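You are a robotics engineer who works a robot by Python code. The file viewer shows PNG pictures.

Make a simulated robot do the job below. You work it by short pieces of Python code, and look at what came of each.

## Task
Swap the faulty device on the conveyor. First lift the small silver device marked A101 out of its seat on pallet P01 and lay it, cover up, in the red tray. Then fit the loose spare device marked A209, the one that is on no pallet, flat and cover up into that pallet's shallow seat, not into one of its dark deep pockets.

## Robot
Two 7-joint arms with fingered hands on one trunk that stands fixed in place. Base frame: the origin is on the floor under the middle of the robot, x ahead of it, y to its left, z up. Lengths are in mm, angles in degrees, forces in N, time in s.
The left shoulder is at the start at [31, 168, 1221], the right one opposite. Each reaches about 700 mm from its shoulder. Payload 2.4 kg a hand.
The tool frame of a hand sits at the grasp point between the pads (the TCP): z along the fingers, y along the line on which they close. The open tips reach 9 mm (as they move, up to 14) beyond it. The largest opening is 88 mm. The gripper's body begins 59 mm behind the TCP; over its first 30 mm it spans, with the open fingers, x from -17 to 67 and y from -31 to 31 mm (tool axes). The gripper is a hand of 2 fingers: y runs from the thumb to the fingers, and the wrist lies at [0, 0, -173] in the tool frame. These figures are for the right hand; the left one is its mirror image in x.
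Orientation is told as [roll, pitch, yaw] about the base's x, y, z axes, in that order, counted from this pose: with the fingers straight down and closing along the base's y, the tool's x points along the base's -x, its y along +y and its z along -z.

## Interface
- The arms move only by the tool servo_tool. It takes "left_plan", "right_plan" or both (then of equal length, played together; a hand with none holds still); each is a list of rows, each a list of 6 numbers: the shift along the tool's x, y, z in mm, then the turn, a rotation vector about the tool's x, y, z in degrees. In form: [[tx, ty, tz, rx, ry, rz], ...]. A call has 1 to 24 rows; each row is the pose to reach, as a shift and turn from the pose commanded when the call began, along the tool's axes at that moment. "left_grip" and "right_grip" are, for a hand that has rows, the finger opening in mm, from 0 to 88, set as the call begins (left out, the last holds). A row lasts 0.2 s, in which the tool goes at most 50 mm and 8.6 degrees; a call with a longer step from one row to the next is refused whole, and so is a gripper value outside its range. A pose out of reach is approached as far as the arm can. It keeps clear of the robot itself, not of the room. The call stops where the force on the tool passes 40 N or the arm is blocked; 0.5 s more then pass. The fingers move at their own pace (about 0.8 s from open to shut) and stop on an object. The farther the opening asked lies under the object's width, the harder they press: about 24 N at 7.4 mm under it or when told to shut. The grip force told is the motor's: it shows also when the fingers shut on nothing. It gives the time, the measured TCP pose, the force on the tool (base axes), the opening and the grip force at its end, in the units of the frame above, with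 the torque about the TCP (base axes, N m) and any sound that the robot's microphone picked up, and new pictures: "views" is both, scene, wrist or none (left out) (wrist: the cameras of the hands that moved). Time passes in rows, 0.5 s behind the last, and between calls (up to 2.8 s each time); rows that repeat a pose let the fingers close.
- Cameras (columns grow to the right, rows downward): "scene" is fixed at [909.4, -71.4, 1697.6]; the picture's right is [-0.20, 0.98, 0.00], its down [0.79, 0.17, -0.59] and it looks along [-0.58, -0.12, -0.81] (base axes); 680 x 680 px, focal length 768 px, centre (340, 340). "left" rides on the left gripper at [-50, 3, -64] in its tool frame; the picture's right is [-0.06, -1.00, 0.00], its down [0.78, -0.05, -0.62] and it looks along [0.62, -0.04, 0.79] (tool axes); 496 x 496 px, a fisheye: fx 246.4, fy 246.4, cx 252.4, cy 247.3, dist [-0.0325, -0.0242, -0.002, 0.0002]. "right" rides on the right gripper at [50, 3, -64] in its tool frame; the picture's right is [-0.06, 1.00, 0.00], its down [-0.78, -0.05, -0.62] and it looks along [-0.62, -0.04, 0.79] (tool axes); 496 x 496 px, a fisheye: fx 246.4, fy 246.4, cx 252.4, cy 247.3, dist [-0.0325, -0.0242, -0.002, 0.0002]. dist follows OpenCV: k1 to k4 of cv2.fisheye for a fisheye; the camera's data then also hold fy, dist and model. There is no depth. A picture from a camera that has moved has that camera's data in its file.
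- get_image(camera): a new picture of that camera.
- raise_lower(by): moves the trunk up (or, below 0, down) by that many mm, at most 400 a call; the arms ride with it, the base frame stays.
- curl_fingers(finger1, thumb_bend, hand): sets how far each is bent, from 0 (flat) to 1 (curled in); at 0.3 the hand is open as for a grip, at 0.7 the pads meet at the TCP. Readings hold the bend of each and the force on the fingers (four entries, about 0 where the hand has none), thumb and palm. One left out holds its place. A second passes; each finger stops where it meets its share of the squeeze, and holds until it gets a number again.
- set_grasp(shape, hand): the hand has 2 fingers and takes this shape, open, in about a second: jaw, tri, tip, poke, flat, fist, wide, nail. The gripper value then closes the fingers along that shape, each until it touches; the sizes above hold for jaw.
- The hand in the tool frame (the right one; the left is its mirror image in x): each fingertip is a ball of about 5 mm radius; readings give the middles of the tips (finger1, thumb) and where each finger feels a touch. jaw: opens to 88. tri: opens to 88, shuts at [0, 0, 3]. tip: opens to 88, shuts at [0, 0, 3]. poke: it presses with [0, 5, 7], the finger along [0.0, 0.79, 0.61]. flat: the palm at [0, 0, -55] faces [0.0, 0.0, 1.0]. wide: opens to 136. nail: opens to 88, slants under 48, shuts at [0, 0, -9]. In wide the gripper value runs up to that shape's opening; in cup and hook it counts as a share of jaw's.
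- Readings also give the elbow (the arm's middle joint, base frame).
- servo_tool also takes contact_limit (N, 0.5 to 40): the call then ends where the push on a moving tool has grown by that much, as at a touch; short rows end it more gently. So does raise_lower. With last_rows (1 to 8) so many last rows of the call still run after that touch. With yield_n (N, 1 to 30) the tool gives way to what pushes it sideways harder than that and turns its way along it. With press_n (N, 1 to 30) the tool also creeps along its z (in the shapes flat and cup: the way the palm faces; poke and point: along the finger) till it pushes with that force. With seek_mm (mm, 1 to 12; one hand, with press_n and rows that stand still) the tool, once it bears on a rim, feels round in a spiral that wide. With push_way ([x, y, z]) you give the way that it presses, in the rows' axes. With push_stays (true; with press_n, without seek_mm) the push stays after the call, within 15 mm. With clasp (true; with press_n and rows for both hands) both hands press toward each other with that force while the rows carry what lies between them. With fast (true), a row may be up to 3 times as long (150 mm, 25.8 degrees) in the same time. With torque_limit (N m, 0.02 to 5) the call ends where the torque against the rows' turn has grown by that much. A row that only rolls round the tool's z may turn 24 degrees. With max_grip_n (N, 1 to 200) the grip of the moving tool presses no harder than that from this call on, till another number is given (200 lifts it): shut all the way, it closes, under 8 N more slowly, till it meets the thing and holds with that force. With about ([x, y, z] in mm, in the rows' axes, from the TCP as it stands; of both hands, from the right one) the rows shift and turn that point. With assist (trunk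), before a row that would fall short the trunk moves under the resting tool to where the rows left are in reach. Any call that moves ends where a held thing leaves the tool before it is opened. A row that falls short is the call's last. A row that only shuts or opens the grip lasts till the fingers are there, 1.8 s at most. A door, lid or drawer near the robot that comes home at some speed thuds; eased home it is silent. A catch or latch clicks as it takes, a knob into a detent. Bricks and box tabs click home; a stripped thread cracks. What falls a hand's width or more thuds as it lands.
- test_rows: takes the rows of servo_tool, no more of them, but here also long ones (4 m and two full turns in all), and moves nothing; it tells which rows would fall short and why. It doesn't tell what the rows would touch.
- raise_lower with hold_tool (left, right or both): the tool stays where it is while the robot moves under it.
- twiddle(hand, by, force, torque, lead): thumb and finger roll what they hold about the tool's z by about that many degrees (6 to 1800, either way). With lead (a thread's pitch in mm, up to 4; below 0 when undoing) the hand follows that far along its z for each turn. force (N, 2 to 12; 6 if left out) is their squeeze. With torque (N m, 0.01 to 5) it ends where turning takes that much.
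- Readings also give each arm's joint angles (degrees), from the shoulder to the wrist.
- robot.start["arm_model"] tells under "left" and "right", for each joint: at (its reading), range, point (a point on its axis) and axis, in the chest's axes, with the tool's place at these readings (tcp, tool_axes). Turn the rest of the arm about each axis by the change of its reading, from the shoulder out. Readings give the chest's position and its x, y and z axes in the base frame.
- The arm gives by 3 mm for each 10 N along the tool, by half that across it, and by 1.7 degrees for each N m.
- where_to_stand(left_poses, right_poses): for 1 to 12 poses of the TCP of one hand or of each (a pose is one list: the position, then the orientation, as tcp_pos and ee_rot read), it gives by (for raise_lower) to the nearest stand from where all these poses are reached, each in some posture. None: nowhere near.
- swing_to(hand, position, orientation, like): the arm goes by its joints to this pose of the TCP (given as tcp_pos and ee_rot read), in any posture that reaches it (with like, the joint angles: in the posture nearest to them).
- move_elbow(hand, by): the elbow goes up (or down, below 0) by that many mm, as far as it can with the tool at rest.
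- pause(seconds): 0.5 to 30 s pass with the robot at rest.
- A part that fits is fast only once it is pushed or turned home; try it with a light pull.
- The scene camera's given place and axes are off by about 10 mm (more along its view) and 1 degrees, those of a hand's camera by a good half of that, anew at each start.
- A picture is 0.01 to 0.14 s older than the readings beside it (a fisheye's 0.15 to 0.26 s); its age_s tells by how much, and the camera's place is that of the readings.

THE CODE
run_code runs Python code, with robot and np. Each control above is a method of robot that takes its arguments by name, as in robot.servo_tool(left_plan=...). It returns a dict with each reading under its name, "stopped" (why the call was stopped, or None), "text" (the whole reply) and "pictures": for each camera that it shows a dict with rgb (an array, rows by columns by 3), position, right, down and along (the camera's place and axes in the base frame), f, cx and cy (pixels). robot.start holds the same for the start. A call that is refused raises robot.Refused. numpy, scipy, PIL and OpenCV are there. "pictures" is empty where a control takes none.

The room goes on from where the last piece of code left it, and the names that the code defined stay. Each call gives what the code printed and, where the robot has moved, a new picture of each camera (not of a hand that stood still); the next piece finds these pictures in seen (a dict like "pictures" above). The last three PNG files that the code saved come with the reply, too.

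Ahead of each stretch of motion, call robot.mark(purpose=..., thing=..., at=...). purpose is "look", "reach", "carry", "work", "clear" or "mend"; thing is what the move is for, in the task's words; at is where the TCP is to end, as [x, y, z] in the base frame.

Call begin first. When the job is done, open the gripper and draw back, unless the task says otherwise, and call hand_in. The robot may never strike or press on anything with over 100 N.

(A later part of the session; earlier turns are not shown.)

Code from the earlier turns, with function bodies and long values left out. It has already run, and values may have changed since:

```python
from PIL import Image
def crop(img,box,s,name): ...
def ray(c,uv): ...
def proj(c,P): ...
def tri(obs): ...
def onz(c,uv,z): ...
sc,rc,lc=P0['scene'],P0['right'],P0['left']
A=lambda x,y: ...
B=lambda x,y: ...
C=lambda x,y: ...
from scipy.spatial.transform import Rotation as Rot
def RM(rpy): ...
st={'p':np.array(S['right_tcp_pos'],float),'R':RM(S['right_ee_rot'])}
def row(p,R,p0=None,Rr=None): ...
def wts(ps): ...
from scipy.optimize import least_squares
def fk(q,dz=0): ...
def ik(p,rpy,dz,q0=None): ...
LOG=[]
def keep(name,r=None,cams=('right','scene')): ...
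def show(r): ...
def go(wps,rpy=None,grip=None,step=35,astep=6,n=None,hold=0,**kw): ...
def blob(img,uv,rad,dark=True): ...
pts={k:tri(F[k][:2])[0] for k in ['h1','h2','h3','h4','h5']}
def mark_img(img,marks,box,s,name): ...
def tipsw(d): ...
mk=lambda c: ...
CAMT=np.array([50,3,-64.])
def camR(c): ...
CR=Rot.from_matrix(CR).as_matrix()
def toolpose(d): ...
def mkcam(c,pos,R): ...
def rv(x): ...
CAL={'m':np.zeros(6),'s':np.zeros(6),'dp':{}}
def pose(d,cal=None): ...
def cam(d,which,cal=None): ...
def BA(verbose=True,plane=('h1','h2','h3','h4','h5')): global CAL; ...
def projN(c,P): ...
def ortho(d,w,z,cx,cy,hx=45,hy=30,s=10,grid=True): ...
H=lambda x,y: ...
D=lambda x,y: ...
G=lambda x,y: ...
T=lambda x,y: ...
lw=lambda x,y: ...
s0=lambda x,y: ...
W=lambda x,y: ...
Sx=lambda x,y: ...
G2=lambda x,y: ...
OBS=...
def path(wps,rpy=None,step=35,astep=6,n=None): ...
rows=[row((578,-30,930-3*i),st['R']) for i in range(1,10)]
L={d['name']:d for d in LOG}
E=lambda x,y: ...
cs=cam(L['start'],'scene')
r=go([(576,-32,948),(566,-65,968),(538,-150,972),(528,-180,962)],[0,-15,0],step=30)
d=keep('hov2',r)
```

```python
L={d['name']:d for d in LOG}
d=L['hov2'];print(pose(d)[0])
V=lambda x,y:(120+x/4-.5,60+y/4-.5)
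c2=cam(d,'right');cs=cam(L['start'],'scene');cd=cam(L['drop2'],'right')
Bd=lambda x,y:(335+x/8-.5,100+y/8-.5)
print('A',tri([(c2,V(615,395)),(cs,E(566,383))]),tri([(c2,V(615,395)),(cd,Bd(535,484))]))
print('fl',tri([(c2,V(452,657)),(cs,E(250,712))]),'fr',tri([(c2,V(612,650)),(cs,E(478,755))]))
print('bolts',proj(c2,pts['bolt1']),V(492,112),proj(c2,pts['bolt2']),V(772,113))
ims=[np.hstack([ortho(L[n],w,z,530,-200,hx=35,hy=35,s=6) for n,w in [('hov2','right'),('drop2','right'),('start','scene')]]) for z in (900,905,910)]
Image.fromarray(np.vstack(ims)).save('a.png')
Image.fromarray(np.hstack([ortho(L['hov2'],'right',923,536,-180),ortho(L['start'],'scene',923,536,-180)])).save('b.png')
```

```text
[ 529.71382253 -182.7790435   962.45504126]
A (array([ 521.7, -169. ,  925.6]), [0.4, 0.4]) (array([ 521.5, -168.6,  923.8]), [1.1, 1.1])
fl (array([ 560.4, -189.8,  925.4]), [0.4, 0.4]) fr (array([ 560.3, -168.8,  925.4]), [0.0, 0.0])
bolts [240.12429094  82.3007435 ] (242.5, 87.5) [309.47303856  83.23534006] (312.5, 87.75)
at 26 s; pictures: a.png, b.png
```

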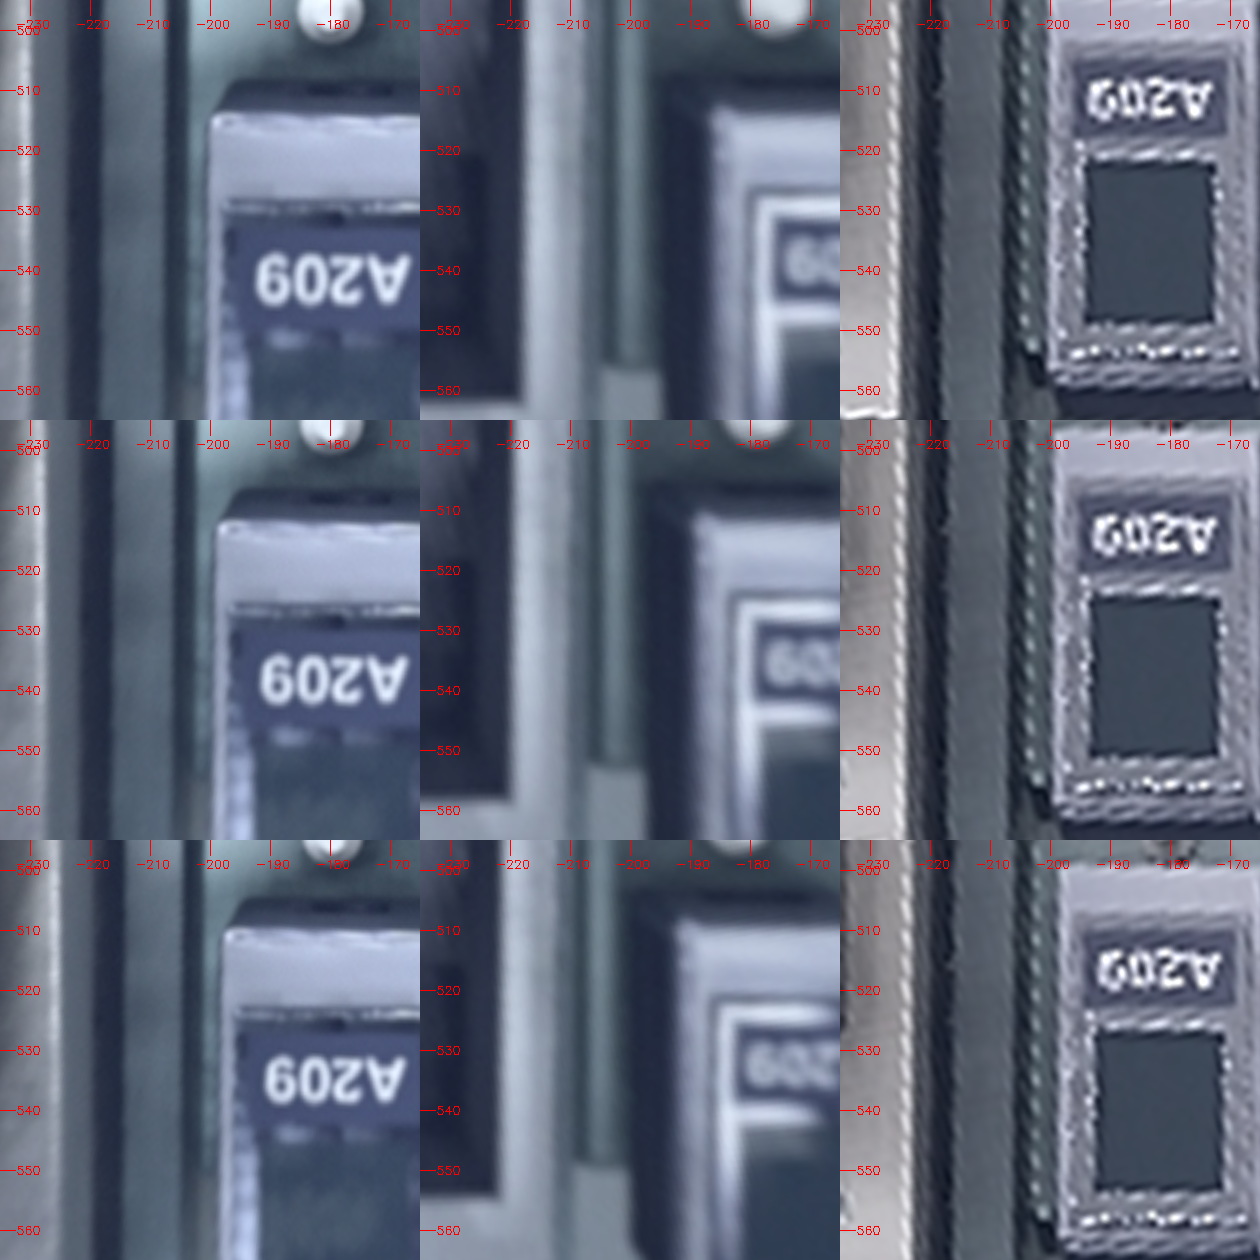

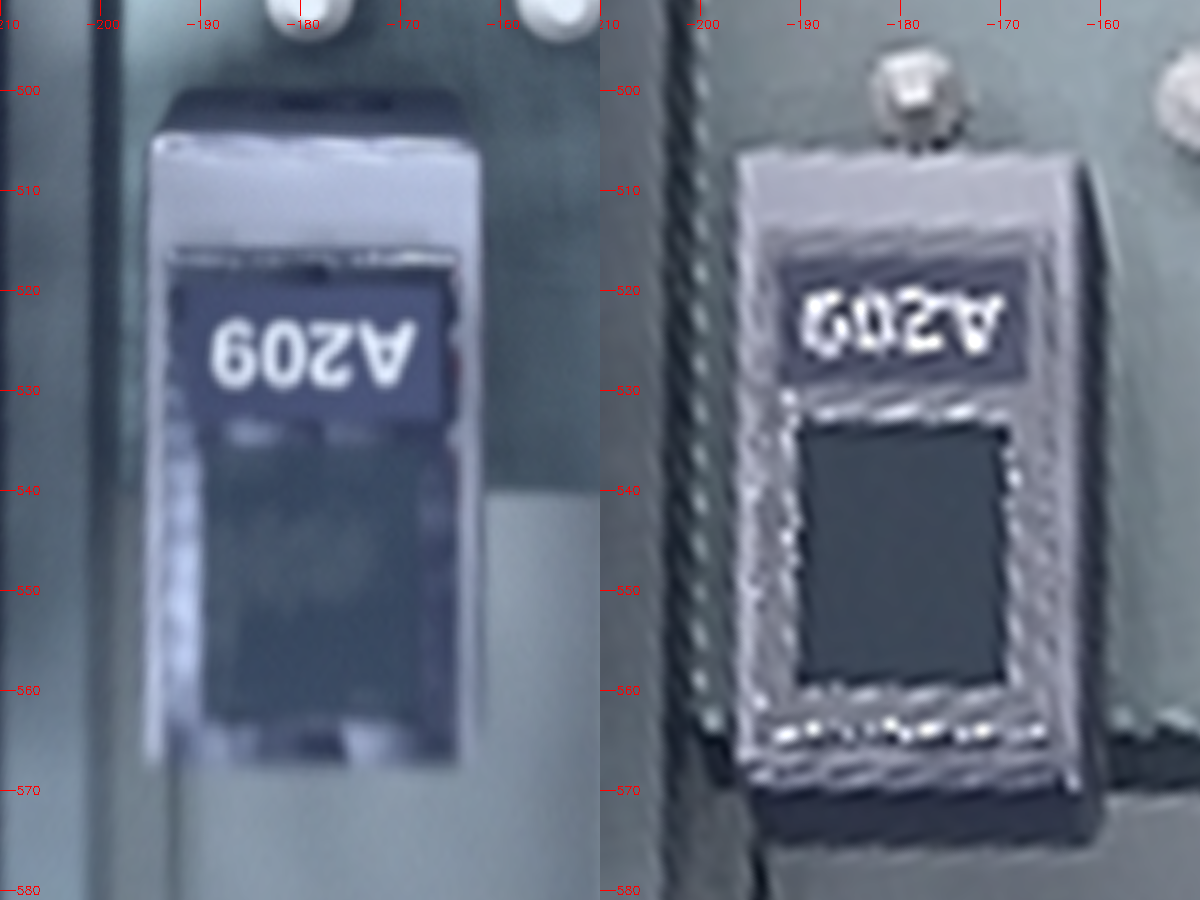

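```python
def toolcam():
    return mkcam(rc,CAMT+CAL['m'][:3],rv(CAL['m'][3:])@CR)
tc=toolcam()
def onx(uv,x):
    o,dd=ray(tc,uv);return (o+dd*(x-o[0])/dd[0]).round(1)
for x in (6,8):
    print('open49 DIP',onx(G(1043,572),x),onx(G(118,620),x),'DIP outer',onx(G(1110,590),x),onx(G(60,648),x),'PIP',onx((394,298),x),onx((86,304),x),'outer',onx((411,302),x),onx((69,308),x))
    print('grip DIP',onx(G(950,563),x),onx(G(203,612),x))
c2=cam(L['hov2'],'right')
print('pallet far corner',tri([(c2,V(258,722)),(cs,A(806,752))]))
print('nest edge',onz(cs,A(876,298),952.4),onz(cs,A(793,560),952.4))
```

```text
open49 DIP [  6.   36.5 -10.5] [  6.  -32.7 -11.5] DIP outer [  6.   41.2 -13. ] [  6.  -36.8 -14.7] PIP [  6.   38.2 -32.3] [  6.  -39.1 -32.1] outer [  6.   42.6 -34.3] [  6.  -45.2 -34.3]
grip DIP [ 6.  29.5 -9. ] [  6.  -25.2 -11. ]
open49 DIP [  8.   35.1 -13.1] [  8.  -30.7 -14.1] DIP outer [  8.   39.6 -15.5] [  8.  -34.7 -17.1] PIP [  8.   36.7 -33.8] [  8.  -36.8 -33.7] outer [  8.   40.9 -35.8] [  8.  -42.7 -35.8]
grip DIP [  8.   28.5 -11.7] [  8.  -23.6 -13.6]
pallet far corner (array([ 575.3, -219.9,  922.2]), [0.4, 0.4])
nest edge [ 446.4 -231.1  952.4] [ 534.4 -231.8  952.4]
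at 26 s; pictures: none, as the robot has not moved
```

```python
robot.mark(purpose='reach',thing='spare device A209',at=[535.6,-179,917.3])
r=go([(534,-179,940),(535.6,-179,917.3)],[0,-15,0],grip=46,step=10)
d=keep('pre3',r)
print(pose(d)[0],d['rpy'])
crop(d['right']['rgb'],(100,100,400,340),4,'a.png')
crop(d['scene']['rgb'],(245,400,365,520),8,'b.png')
```

```text
{'stopped': None, 'clock': 27.4, 'right_tcp_pos': [536.7, -179.0, 914.8], 'right_ee_rot': [0.0, -14.9, 0.1], 'right_ft_force': [-0.4, 0.6, 0.7], 'right_moment': [-0.02, 0.03, 0.01], 'right_gripper_width': 45.4, 'right_grip_force': 0.0, 'right_fingertips': [[-0.7, 29.0, 2.2], [-0.6, -28.7, 3.0]], 'right_finger forces': [0.0, 0.0, 0.1, 0.1, 0.0, 0.1], 'right_joint angles': [97.2, 36.0, -103.9, 73.9, 85.5, -66.8, -50.0], 'chest position': [25.5, -1.5, 1130.2]}
[ 536.11444248 -179.759213    915.92884906] [  0.  -14.9   0.1]
at 27 s; pictures: scene, right, a.png, b.png
```

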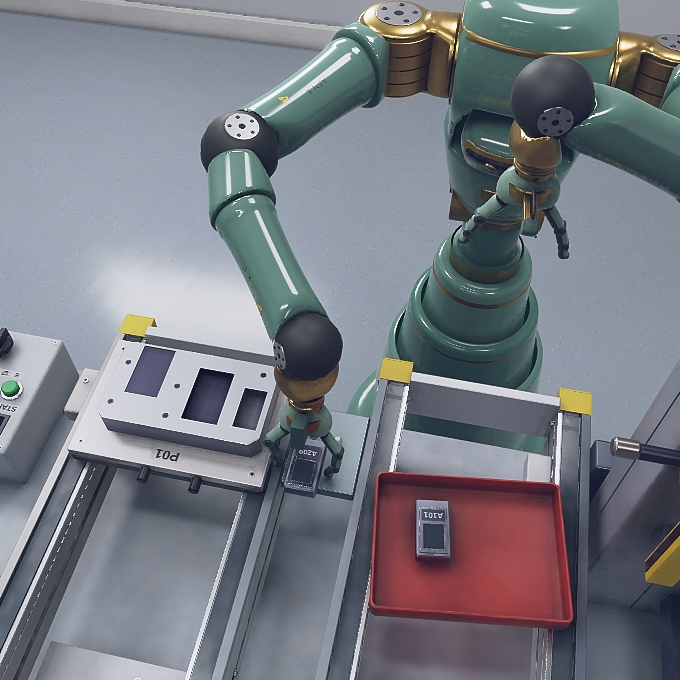

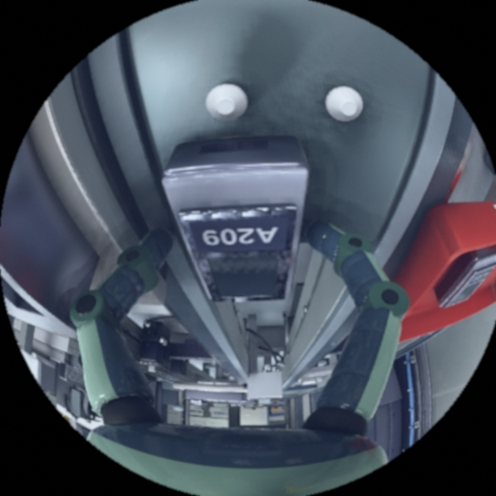

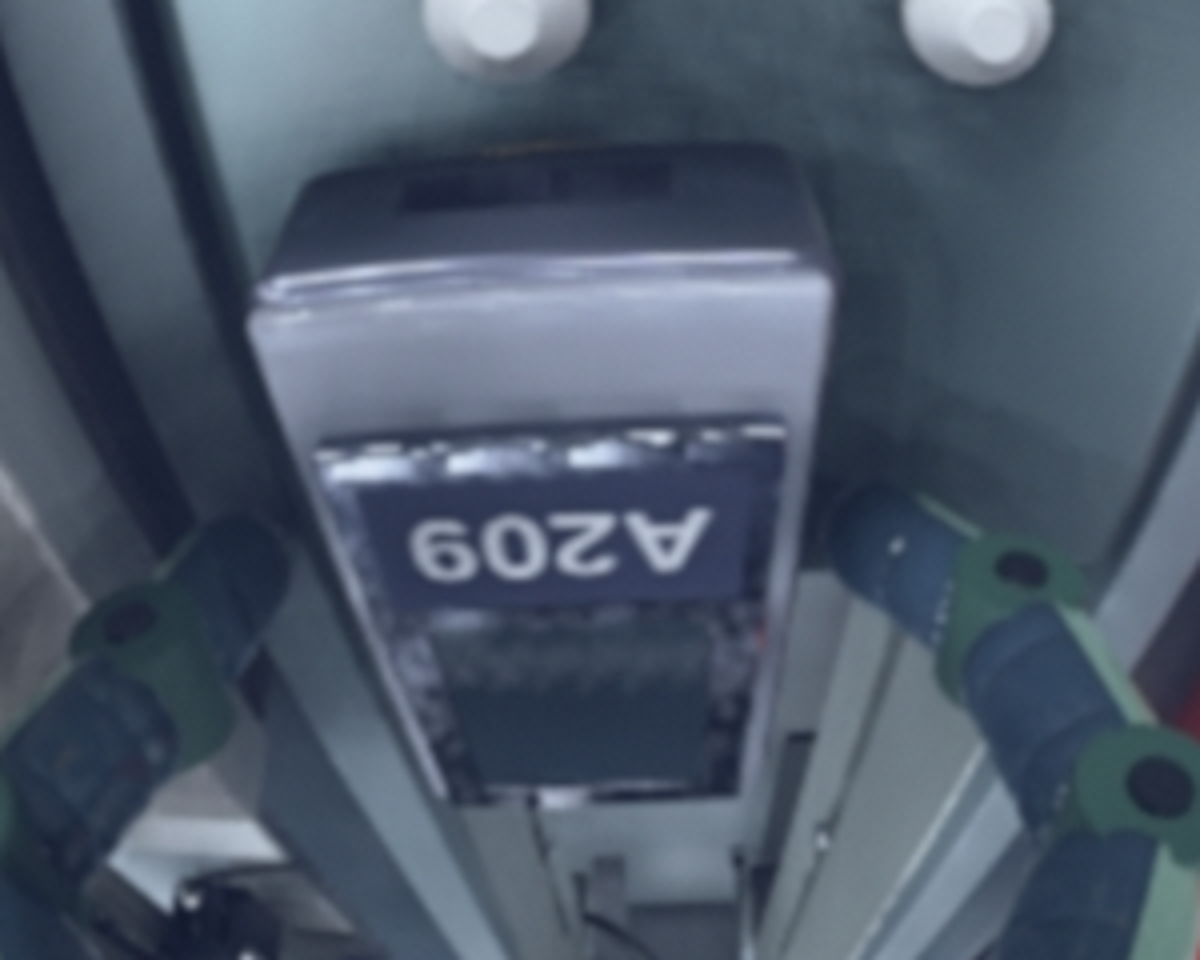

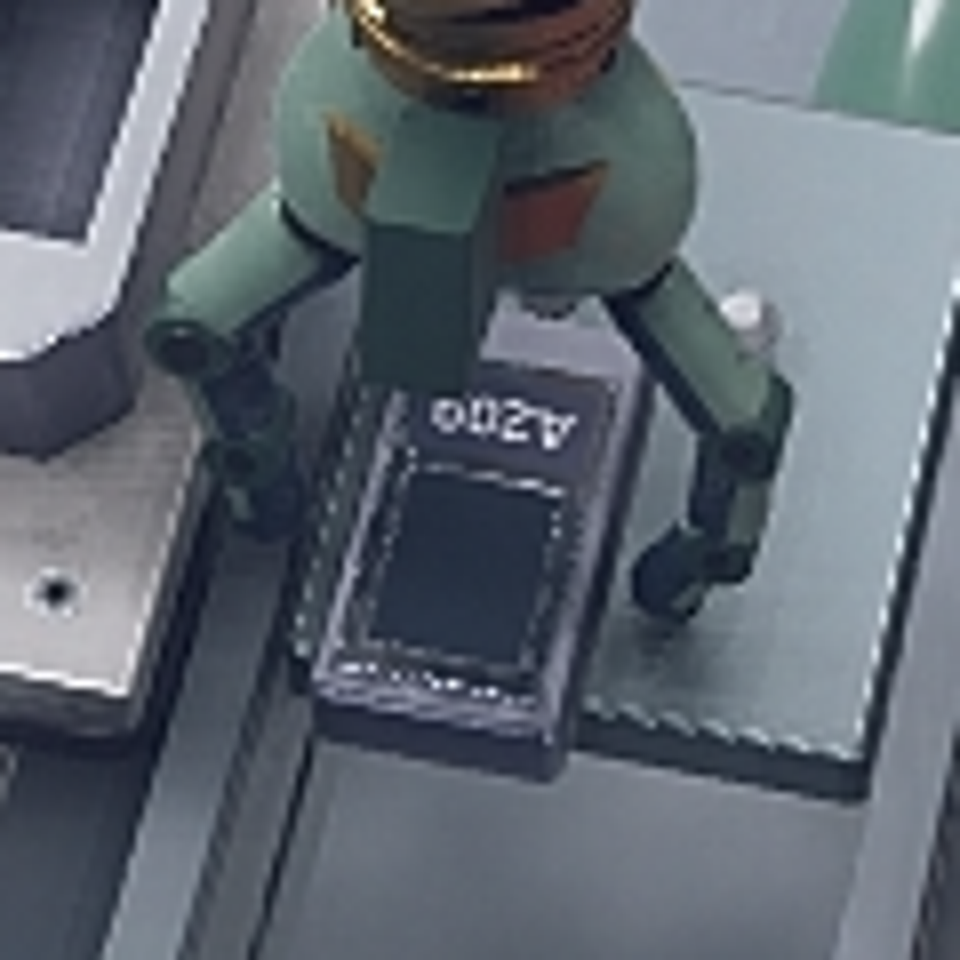

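```python
L={d['name']:d for d in LOG}
c1=cam(L['pre1'],'right');p1,R1=pose(L['pre1'])
ref={'tl':((228,315),968.5),'tr':((778,265),968.5),'cl':((291,425),968.7),'cr':((740,402),968.7),'fl':((432,787),970.5),'fr':((712,778),970.5),'A':((668,493),970.6)}
C0=np.array([472.0,-378.0,950.4])
MOD={k:onz(c1,G(*uv),z)-C0 for k,(uv,z) in ref.items()};print(MOD)
def inhand(obs,full=False):
    # device origin relative to the TCP, in axes of a hand at [0,-15,0]
    Rn=RM([0,-15,0]);c=mkcam(rc,Rn@(CAMT+CAL['m'][:3]),Rn@rv(CAL['m'][3:])@CR)
    def f(x):
        R=rv(x[3:]);return np.r_[np.concatenate([proj(c,x[:3]+R@MOD[k])-np.array(uv) for k,uv in obs.items()]),x[3:5]*(0.1 if full else 30)]
    s=least_squares(f,[0,0,-14,0,0,0]);return s.x.round(2),np.abs(s.fun).max().round(1)
GG=lambda o:{k:G(*v) for k,v in o.items()}
print('pre1',inhand(GG({k:v[0] for k,v in ref.items()})))
print('grip1',inhand(GG(dict(tl=(234,318),tr=(794,268),cl=(299,428),cr=(752,406),fl=(440,792),fr=(720,783),A=(682,498)))))
print('grip2',inhand(GG(dict(tl=(235,350),tr=(815,296),cl=(308,463),cr=(771,433),fl=(452,812),fr=(735,803),A=(700,525)))))
print('pre3',inhand(GG(dict(tl=(249,322),tr=(832,282),cl=(317,441),cr=(784,414),fl=(450,803),fr=(738,796),A=(711,508)))))
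```

```text
{'tl': array([-31.2, -16.2,  18.1]), 'tr': array([-31.8,  16.2,  18.1]), 'cl': array([-21.9, -14.6,  18.3]), 'cr': array([-21.6,  14.4,  18.3]), 'fl': array([ 27. , -14.8,  20.1]), 'fr': array([26.7, 13.9, 20.1]), 'A': array([-15.4,   9.7,  20.2])}
pre1 (array([  0.69,  -0.53, -14.68,   0.  ,   0.  ,  -0.13]), np.float64(0.2))
grip1 (array([  0.44,   0.27, -13.96,   0.  ,   0.  ,  -0.04]), np.float64(0.5))
grip2 (array([  0.85,   1.4 , -11.61,  -0.  ,   0.  ,   0.67]), np.float64(1.0))
pre3 (array([ -0.14,   1.91, -12.24,  -0.  ,   0.  ,  -0.29]), np.float64(1.1))
at 27 s; pictures: none, as the robot has not moved
```

```python
tgt=st['p']+[-0.4,0.6,0.8]
r=robot.servo_tool(right_plan=[row(tgt,st['R'])]*3,right_grip=20,max_grip_n=25);show(r);st['p']=tgt
d=keep('grip3',r)
print(pose(d)[0])
crop(d['right']['rgb'],(100,100,400,340),4,'a.png')
```

```text
{'stopped': None, 'clock': 28.4, 'right_tcp_pos': [535.8, -178.8, 917.0], 'right_ee_rot': [0.0, -15.0, 0.1], 'right_ft_force': [0.5, 1.1, 0.4], 'right_moment': [0.01, -0.01, 0.01], 'right_gripper_width': 30.9, 'right_grip_force': 24.3, 'right_fingertips': [[-0.1, 20.6, 3.4], [0.4, -19.6, 1.8]], 'right_finger forces': [23.4, 0.1, 0.0, 0.0, 23.4, 0.0], 'right_joint angles': [97.3, 36.1, -103.9, 74.2, 85.5, -66.9, -49.8], 'chest position': [25.6, -1.5, 1130.2]}
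right_touch [[0.0, 19.3, 2.9], [-0.2, -16.8, 1.7]]
[ 536.30962761 -179.84902769  915.78650955]
at 28 s; pictures: scene, right, a.png
```

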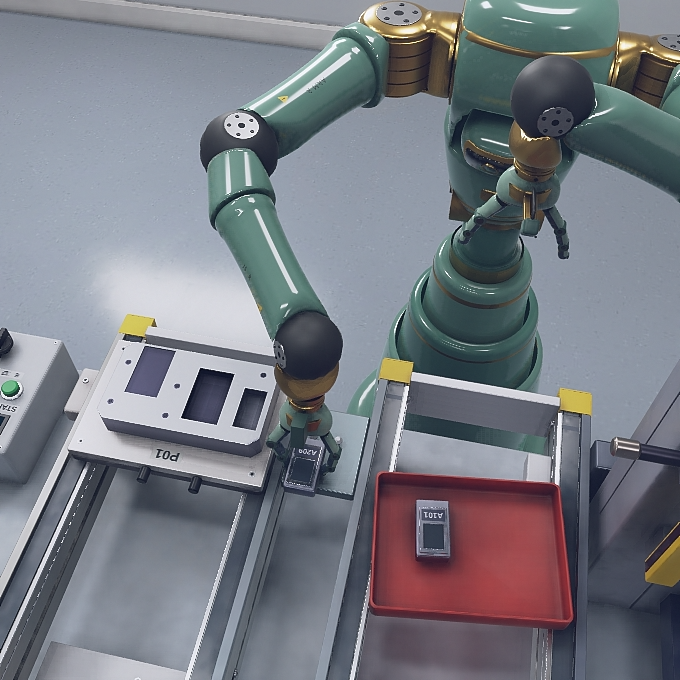

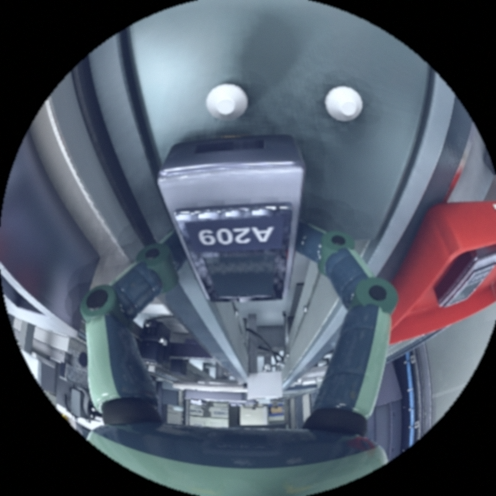

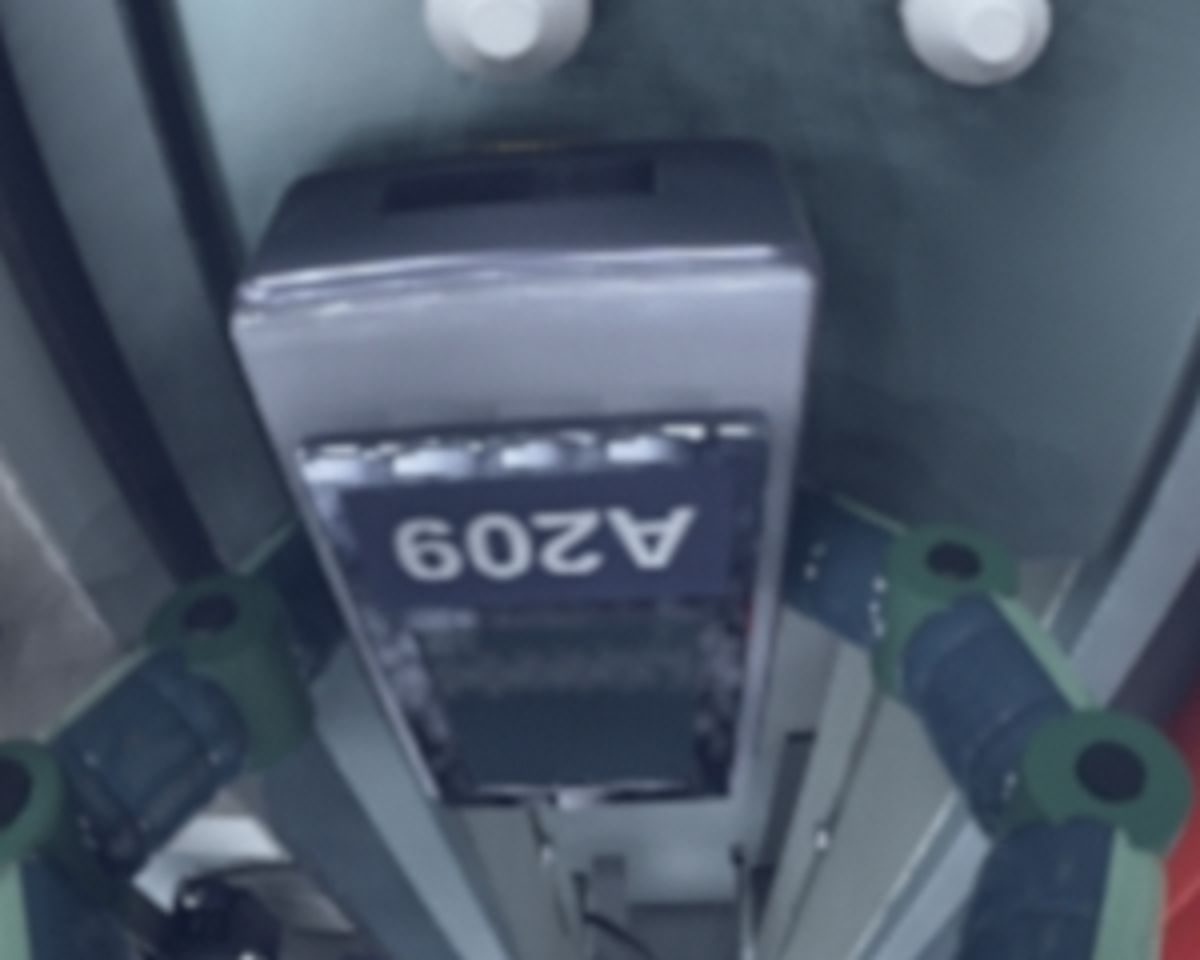

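```python
print('grip3',inhand(GG(dict(tl=(232,322),tr=(814,277),cl=(301,441),cr=(766,411),fl=(440,803),fr=(727,795),A=(695,507)))))
wp=[(534,-179,950),(528,-192,982),(510,-250,990),(479,-355,986),(472,-378,974)]
rows,_,_=path(wp,[0,-15,0],step=20)
t=robot.test_rows(right_plan=rows);print(len(rows),t['text'])
if 'every row' in t['text']:
    robot.mark(purpose='carry',thing='spare device A209 to the shallow seat on P01',at=[472,-378.5,963])
    r=go(wp,[0,-15,0],step=20)
    d=keep('hov3',r)
    print(pose(d)[0])
    crop(d['right']['rgb'],(100,80,400,340),4,'a.png')
    crop(d['scene']['rgb'],(90,300,210,420),8,'b.png')
```

```text
grip3 (array([ -0.36,   0.88, -12.24,  -0.  ,   0.  ,  -0.23]), np.float64(0.9))
20 every row is in reach
right fingertips at the last pose, as now bent (base frame): [[472.0, -357.0, 971.0], [472.0, -397.0, 972.0]]
{'stopped': None, 'clock': 32.9, 'right_tcp_pos': [471.9, -377.6, 973.1], 'right_ee_rot': [0.0, -14.9, 0.1], 'right_ft_force': [0.2, -0.7, -1.2], 'right_moment': [0.01, 0.03, 0.01], 'right_gripper_width': 30.9, 'right_grip_force': 24.4, 'right_fingertips': [[-0.1, 20.6, 3.4], [0.4, -19.6, 1.8]], 'right_finger forces': [23.1, 0.1, 0.0, 0.1, 23.1, 0.0], 'right_joint angles': [100.3, 66.3, -96.8, 79.1, 89.1, -74.2, -77.0], 'chest position': [23.4, -1.7, 1137.9]}
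right_touch [[-0.4, 18.8, 3.2], [-0.4, -17.1, 1.5]]
[ 472.48780066 -378.35597741  973.87565814]
at 33 s; pictures: scene, right, a.png, b.png
```

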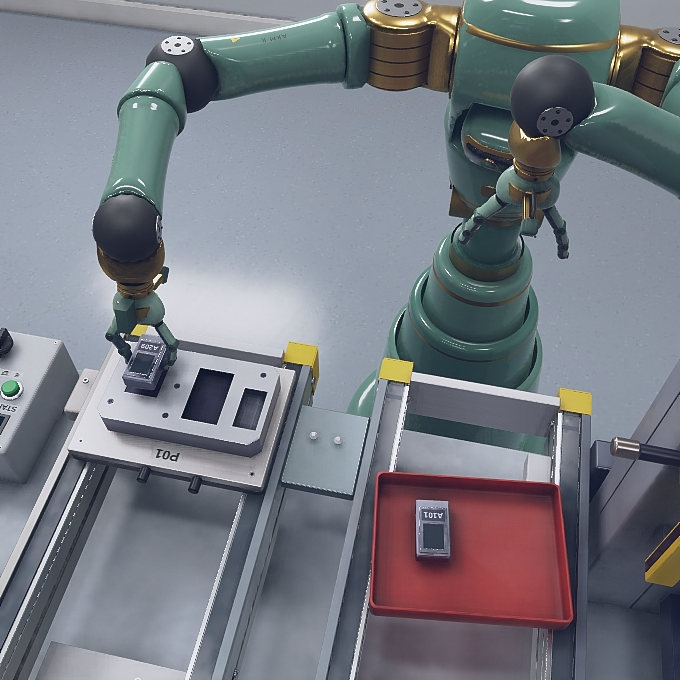

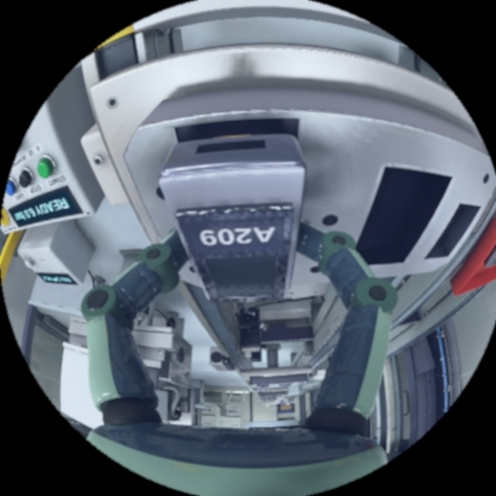

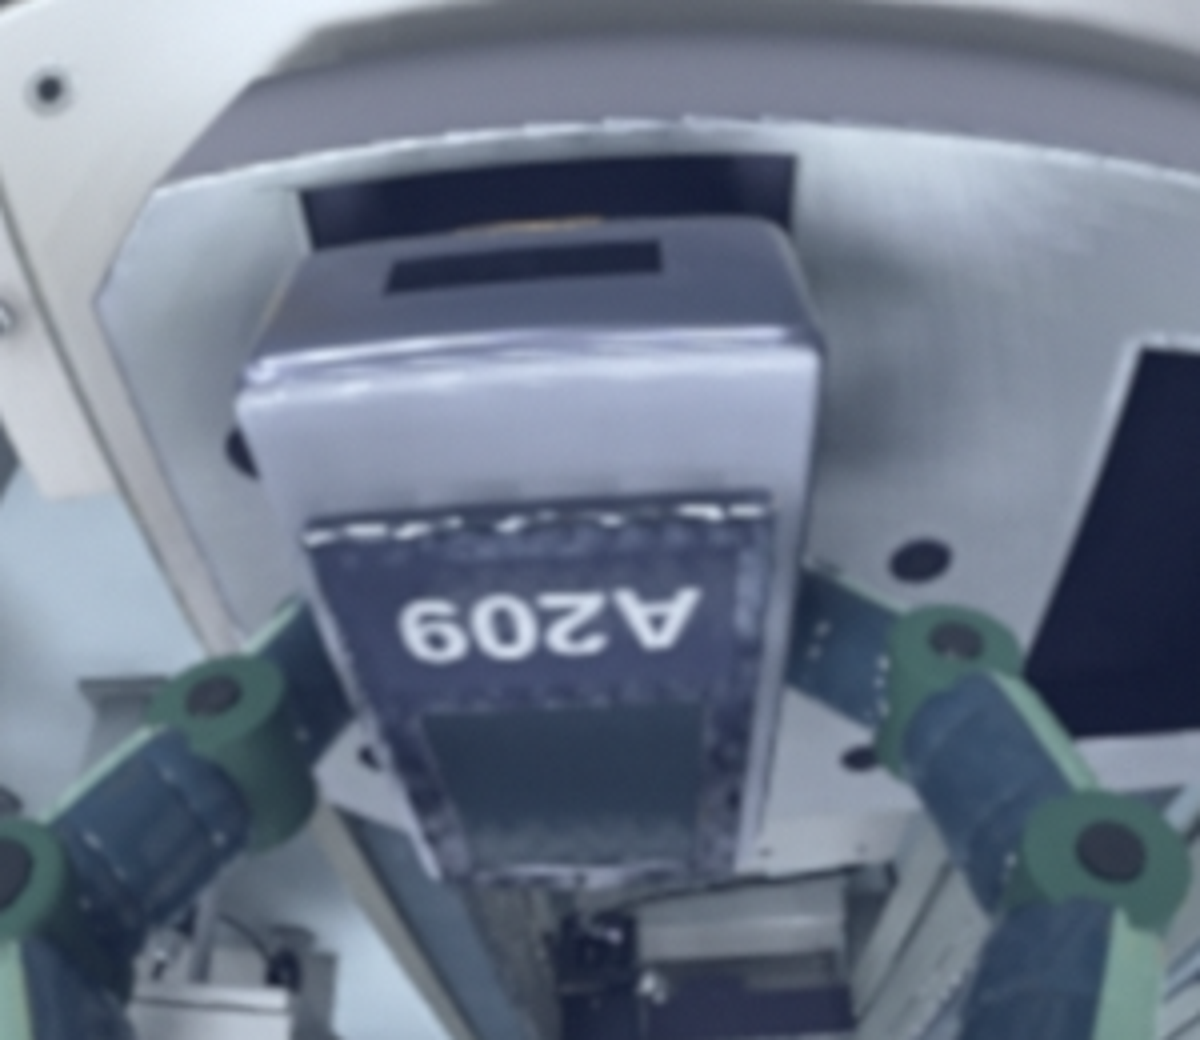

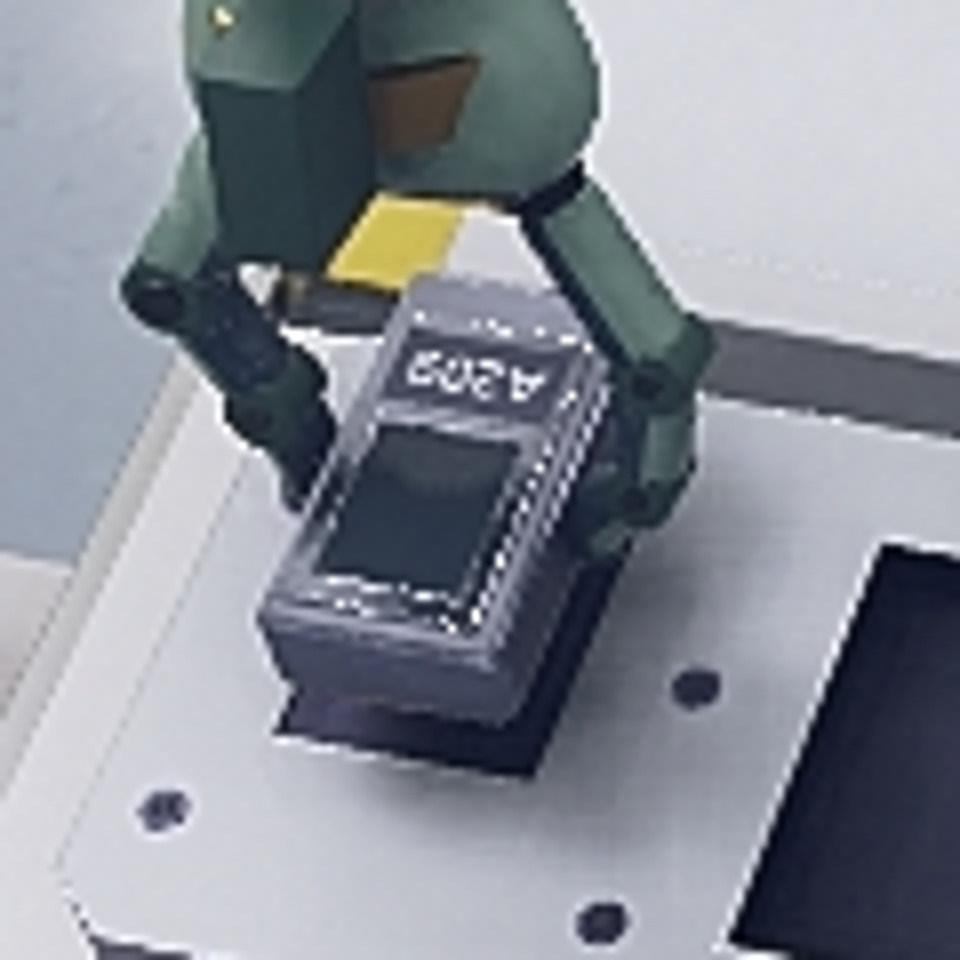

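```python
L={d['name']:d for d in LOG}
G3=lambda x,y:(100+x/4-.5,80+y/4-.5)
ih=inhand({k:G3(*v) for k,v in dict(tl=(236,402),tr=(818,352),cl=(305,522),cr=(771,492),fl=(445,884),fr=(733,876),A=(699,588)).items()});print('inhand',ih)
# extra reference points, from the pre1 picture and others
OBS+=[('pre1','right','b1',blob(L['pre1']['right']['rgb'],(100,111),5),.5),('lift1','right','b1',blob(L['lift1']['right']['rgb'],G2(160,97),4),.5),('hov1','right','b1',blob(L['hov1']['right']['rgb'],H(179,208),4),.5)]
im=L['hov3']['right']['rgb']
OBS+=[('hov3','right','b1',blob(im,G3(49,89),5),.5),('hov3','right','h3',blob(im,G3(920,560),10),.5),('hov3','right','s_nr',np.array(G3(797,154)),.6),('hov3','right','s_nl',np.array(G3(299,190)),.6),('hov3','right','h5',blob(im,(486,178),5),.8)]
BA(plane=('h1','h2','h3','h4','h5','s_nr','s_nl'))
p1,R1=pose(L['pre1']);p3,R3=pose(L['hov3'])
i1=inhand(GG({k:v[0] for k,v in ref.items()}))[0]
ih=inhand({k:G3(*v) for k,v in dict(tl=(236,402),tr=(818,352),cl=(305,522),cr=(771,492),fl=(445,884),fr=(733,876),A=(699,588)).items()})[0]
Rn=RM([0,-15,0])
w1=p1+R1@Rn.T@i1[:3];w3=p3+R3@Rn.T@ih[:3]
print('A101 was',w1.round(2),i1[5],Rot.from_matrix(R1@Rn.T).as_rotvec(degrees=True).round(2))
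print('A209 is',w3.round(2),ih[5],Rot.from_matrix(R3@Rn.T).as_rotvec(degrees=True).round(2))
Image.fromarray(np.hstack([ortho(L['start'],'scene',970.2,472,-378),ortho(L['hov3'],'scene',970.2+w3[2]-w1[2],472,-378)])).save('a.png')
Image.fromarray(np.hstack([ortho(L['tray1'],'scene',952.4,472,-378),ortho(L['drop2'],'right',952.4,472,-378)])).save('b.png')
```

```text
inhand (array([ -0.48,   1.29, -12.1 ,  -0.  ,  -0.  ,   0.11]), np.float64(1.0))
tip hov1 right 1 [ 0.8 -0.8]
tip hov1 right 0 [ 1.  -1.8]
tip start right 1 [0.3 1.5]
tip start right 0 [ 0.1 -0.2]
tip start scene 1 [-0.1 -0.5]
tip start scene 0 [0.3 0.2]
tip low scene 1 [-0.3 -0.1]
tip low scene 0 [0.2 0.4]
tip hov1 scene 1 [-0.2  0.7]
tip hov1 scene 0 [0.1 1. ]
tip pre1 right 1 [-1.9  2. ]
tip pre1 right 0 [-0.5 -0.5]
tip pre1 scene 1 [ 0.4 -0.9]
tip pre1 scene 0 [-0.  -0.6]
cost 26.037314271380083 m [-2.84  4.41  0.01 -0.06  0.49 -0.36] [0.35 0.34 0.4  0.11 0.12 0.16] s [ 7.07 12.35 -3.39 -0.07  0.04 -0.03]
drop2 [ 0.34  1.    0.48  0.03 -0.01 -0.01] [ 500.7 -287.8 1016.1]
hov1 [ 0.91 -0.24 -0.72 -0.06 -0.05  0.01] [ 456.2 -386.1 1028.3]
hov3 [-0.86 -0.88  0.23  0.01  0.02 -0.04] [ 471.6 -379.2  974.1]
lift1 [-0.27 -0.04  0.51 -0.    0.02  0.04] [ 469.9 -377.5 1011.7]
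low [-0.38 -0.15 -0.48 -0.02  0.08 -0.03] [ 352.  -349.  1134.5]
pre1 [-0.04  0.04  0.02  0.01  0.   -0.01] [ 471.5 -377.2  965. ]
start [ 0.28  0.24 -0.02  0.07 -0.04  0.03] [ 352.  -349.8 1233.1]
b1 [ 429.9 -435.2  922.1] [0.6 0.9 1.4]
bolt1 [ 492.5 -180.   907.5] [1.  1.  1.5]
bolt2 [ 493.  -151.   907.5] [1.1 1.1 1.4]
h1 [ 465.7 -408.2  952.3] [0.5 0.4 0.5]
h2 [ 520.6 -408.5  952.3] [0.5 0.4 0.5]
h3 [ 485.8 -341.3  952.3] [0.5 0.4 0.5]
h4 [ 525.8 -341.5  952.3] [0.5 0.4 0.5]
h5 [ 451.  -248.3  952.3] [0.5 0.5 0.5]
s_nl [ 438.7 -397.3  952.3] [0.5 0.4 0.5]
s_nr [ 438.9 -358.3  952.3] [0.4 0.4 0.5]
A101 was [ 472.23 -377.76  950.34] -0.1 [-0.07  0.03  0.13]
A209 is [ 471.16 -377.97  961.99] 0.13 [ 0.06 -0.06  0.21]
at 33 s; pictures: a.png, b.png
```

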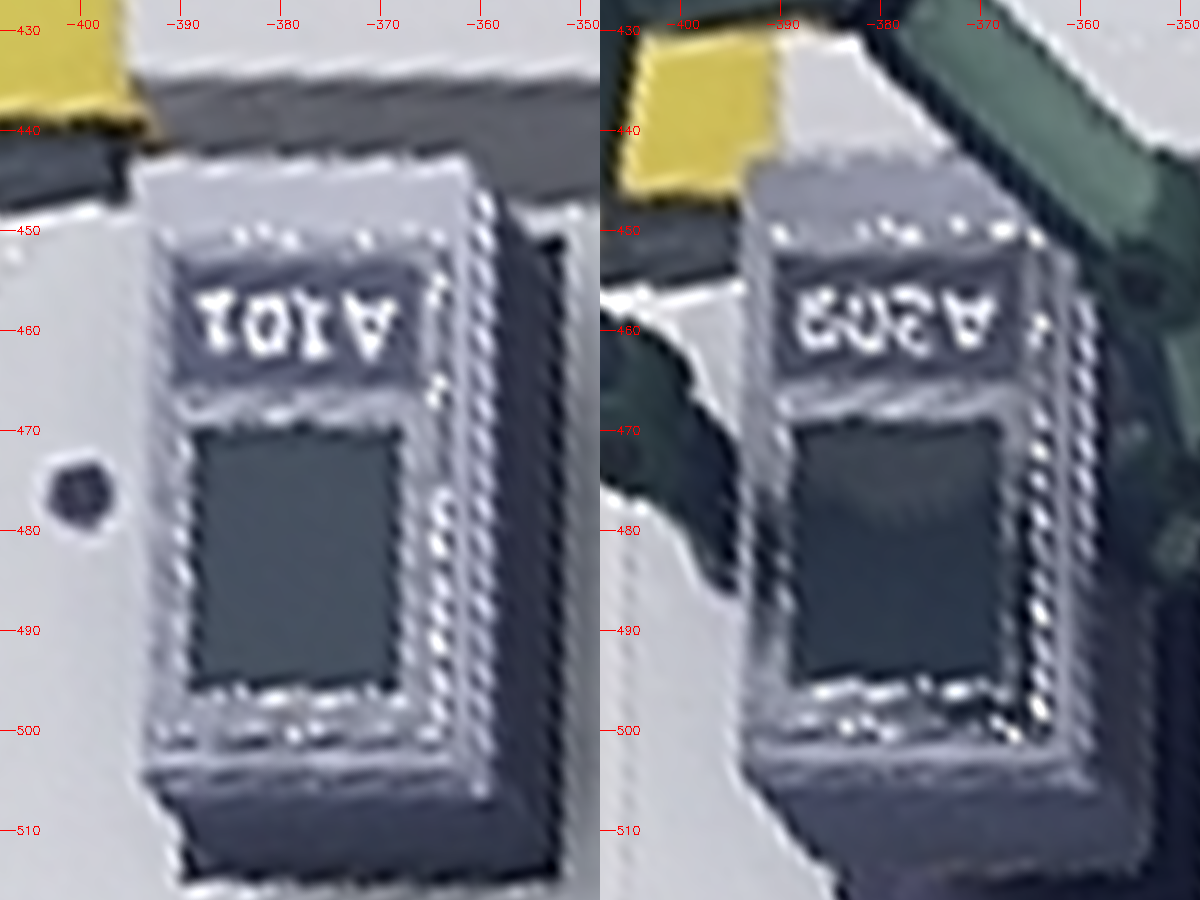

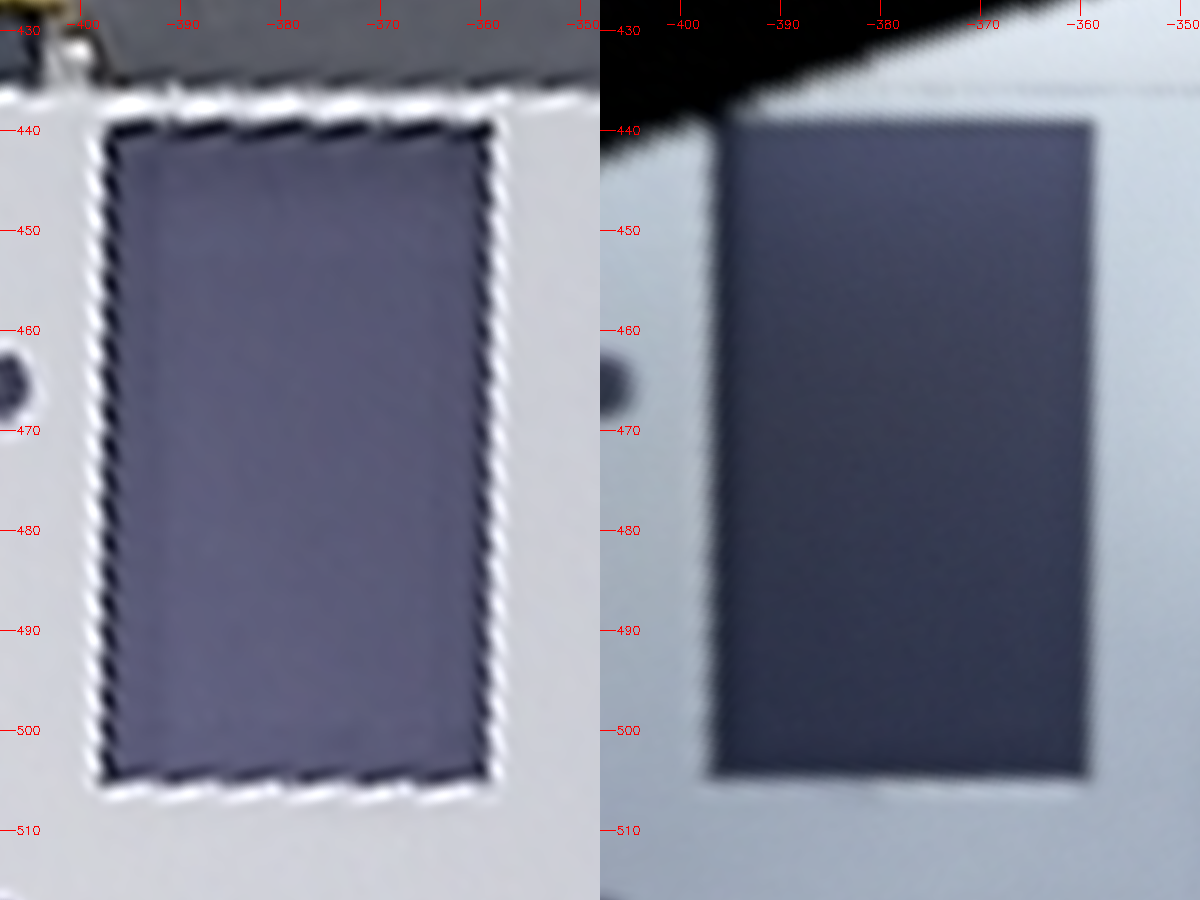

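```python
R1=RM([0,-15,-0.3]);p0=st['p'].copy()
rows=[row(p0+[0.8*min(1,i/2),0,-2*i],R1) for i in range(1,8)]+[row(p0+[0.8,0,-15],R1)]
r=robot.servo_tool(right_plan=rows,contact_limit=4);show(r)
d=keep('seat1',r);print(pose(d)[0])
crop(d['right']['rgb'],(100,100,400,340),4,'a.png')
Image.fromarray(np.hstack([ortho(L['start'],'scene',970.2,472,-378),ortho(d,'scene',970.2,472,-378)])).save('b.png')
```

```text
{'stopped': "stopped in row 8 (right hand): the force on the tool changed by as much as was asked; the commanded pose now lies on the row's line, as far along as the tool got", 'clock': 35.3, 'right_tcp_pos': [471.0, -379.4, 962.4], 'right_ee_rot': [0.0, -14.9, -0.4], 'right_ft_force': [-0.9, 0.0, 1.7], 'right_moment': [0.03, 0.01, -0.03], 'right_gripper_width': 31.0, 'right_grip_force': 23.9, 'right_fingertips': [[-0.1, 20.6, 3.4], [0.4, -19.6, 1.8]], 'right_finger forces': [24.1, 0.1, 0.0, 0.0, 23.3, 0.0], 'right_joint angles': [98.6, 66.1, -96.9, 78.5, 88.9, -72.5, -76.8], 'chest position': [23.1, -1.4, 1137.9]}
right_touch [[0.2, 18.9, 3.1], [0.0, -17.3, 2.3]]
[ 472.19171176 -378.52238714  962.7221343 ]
at 35 s; pictures: scene, right, a.png, b.png
```

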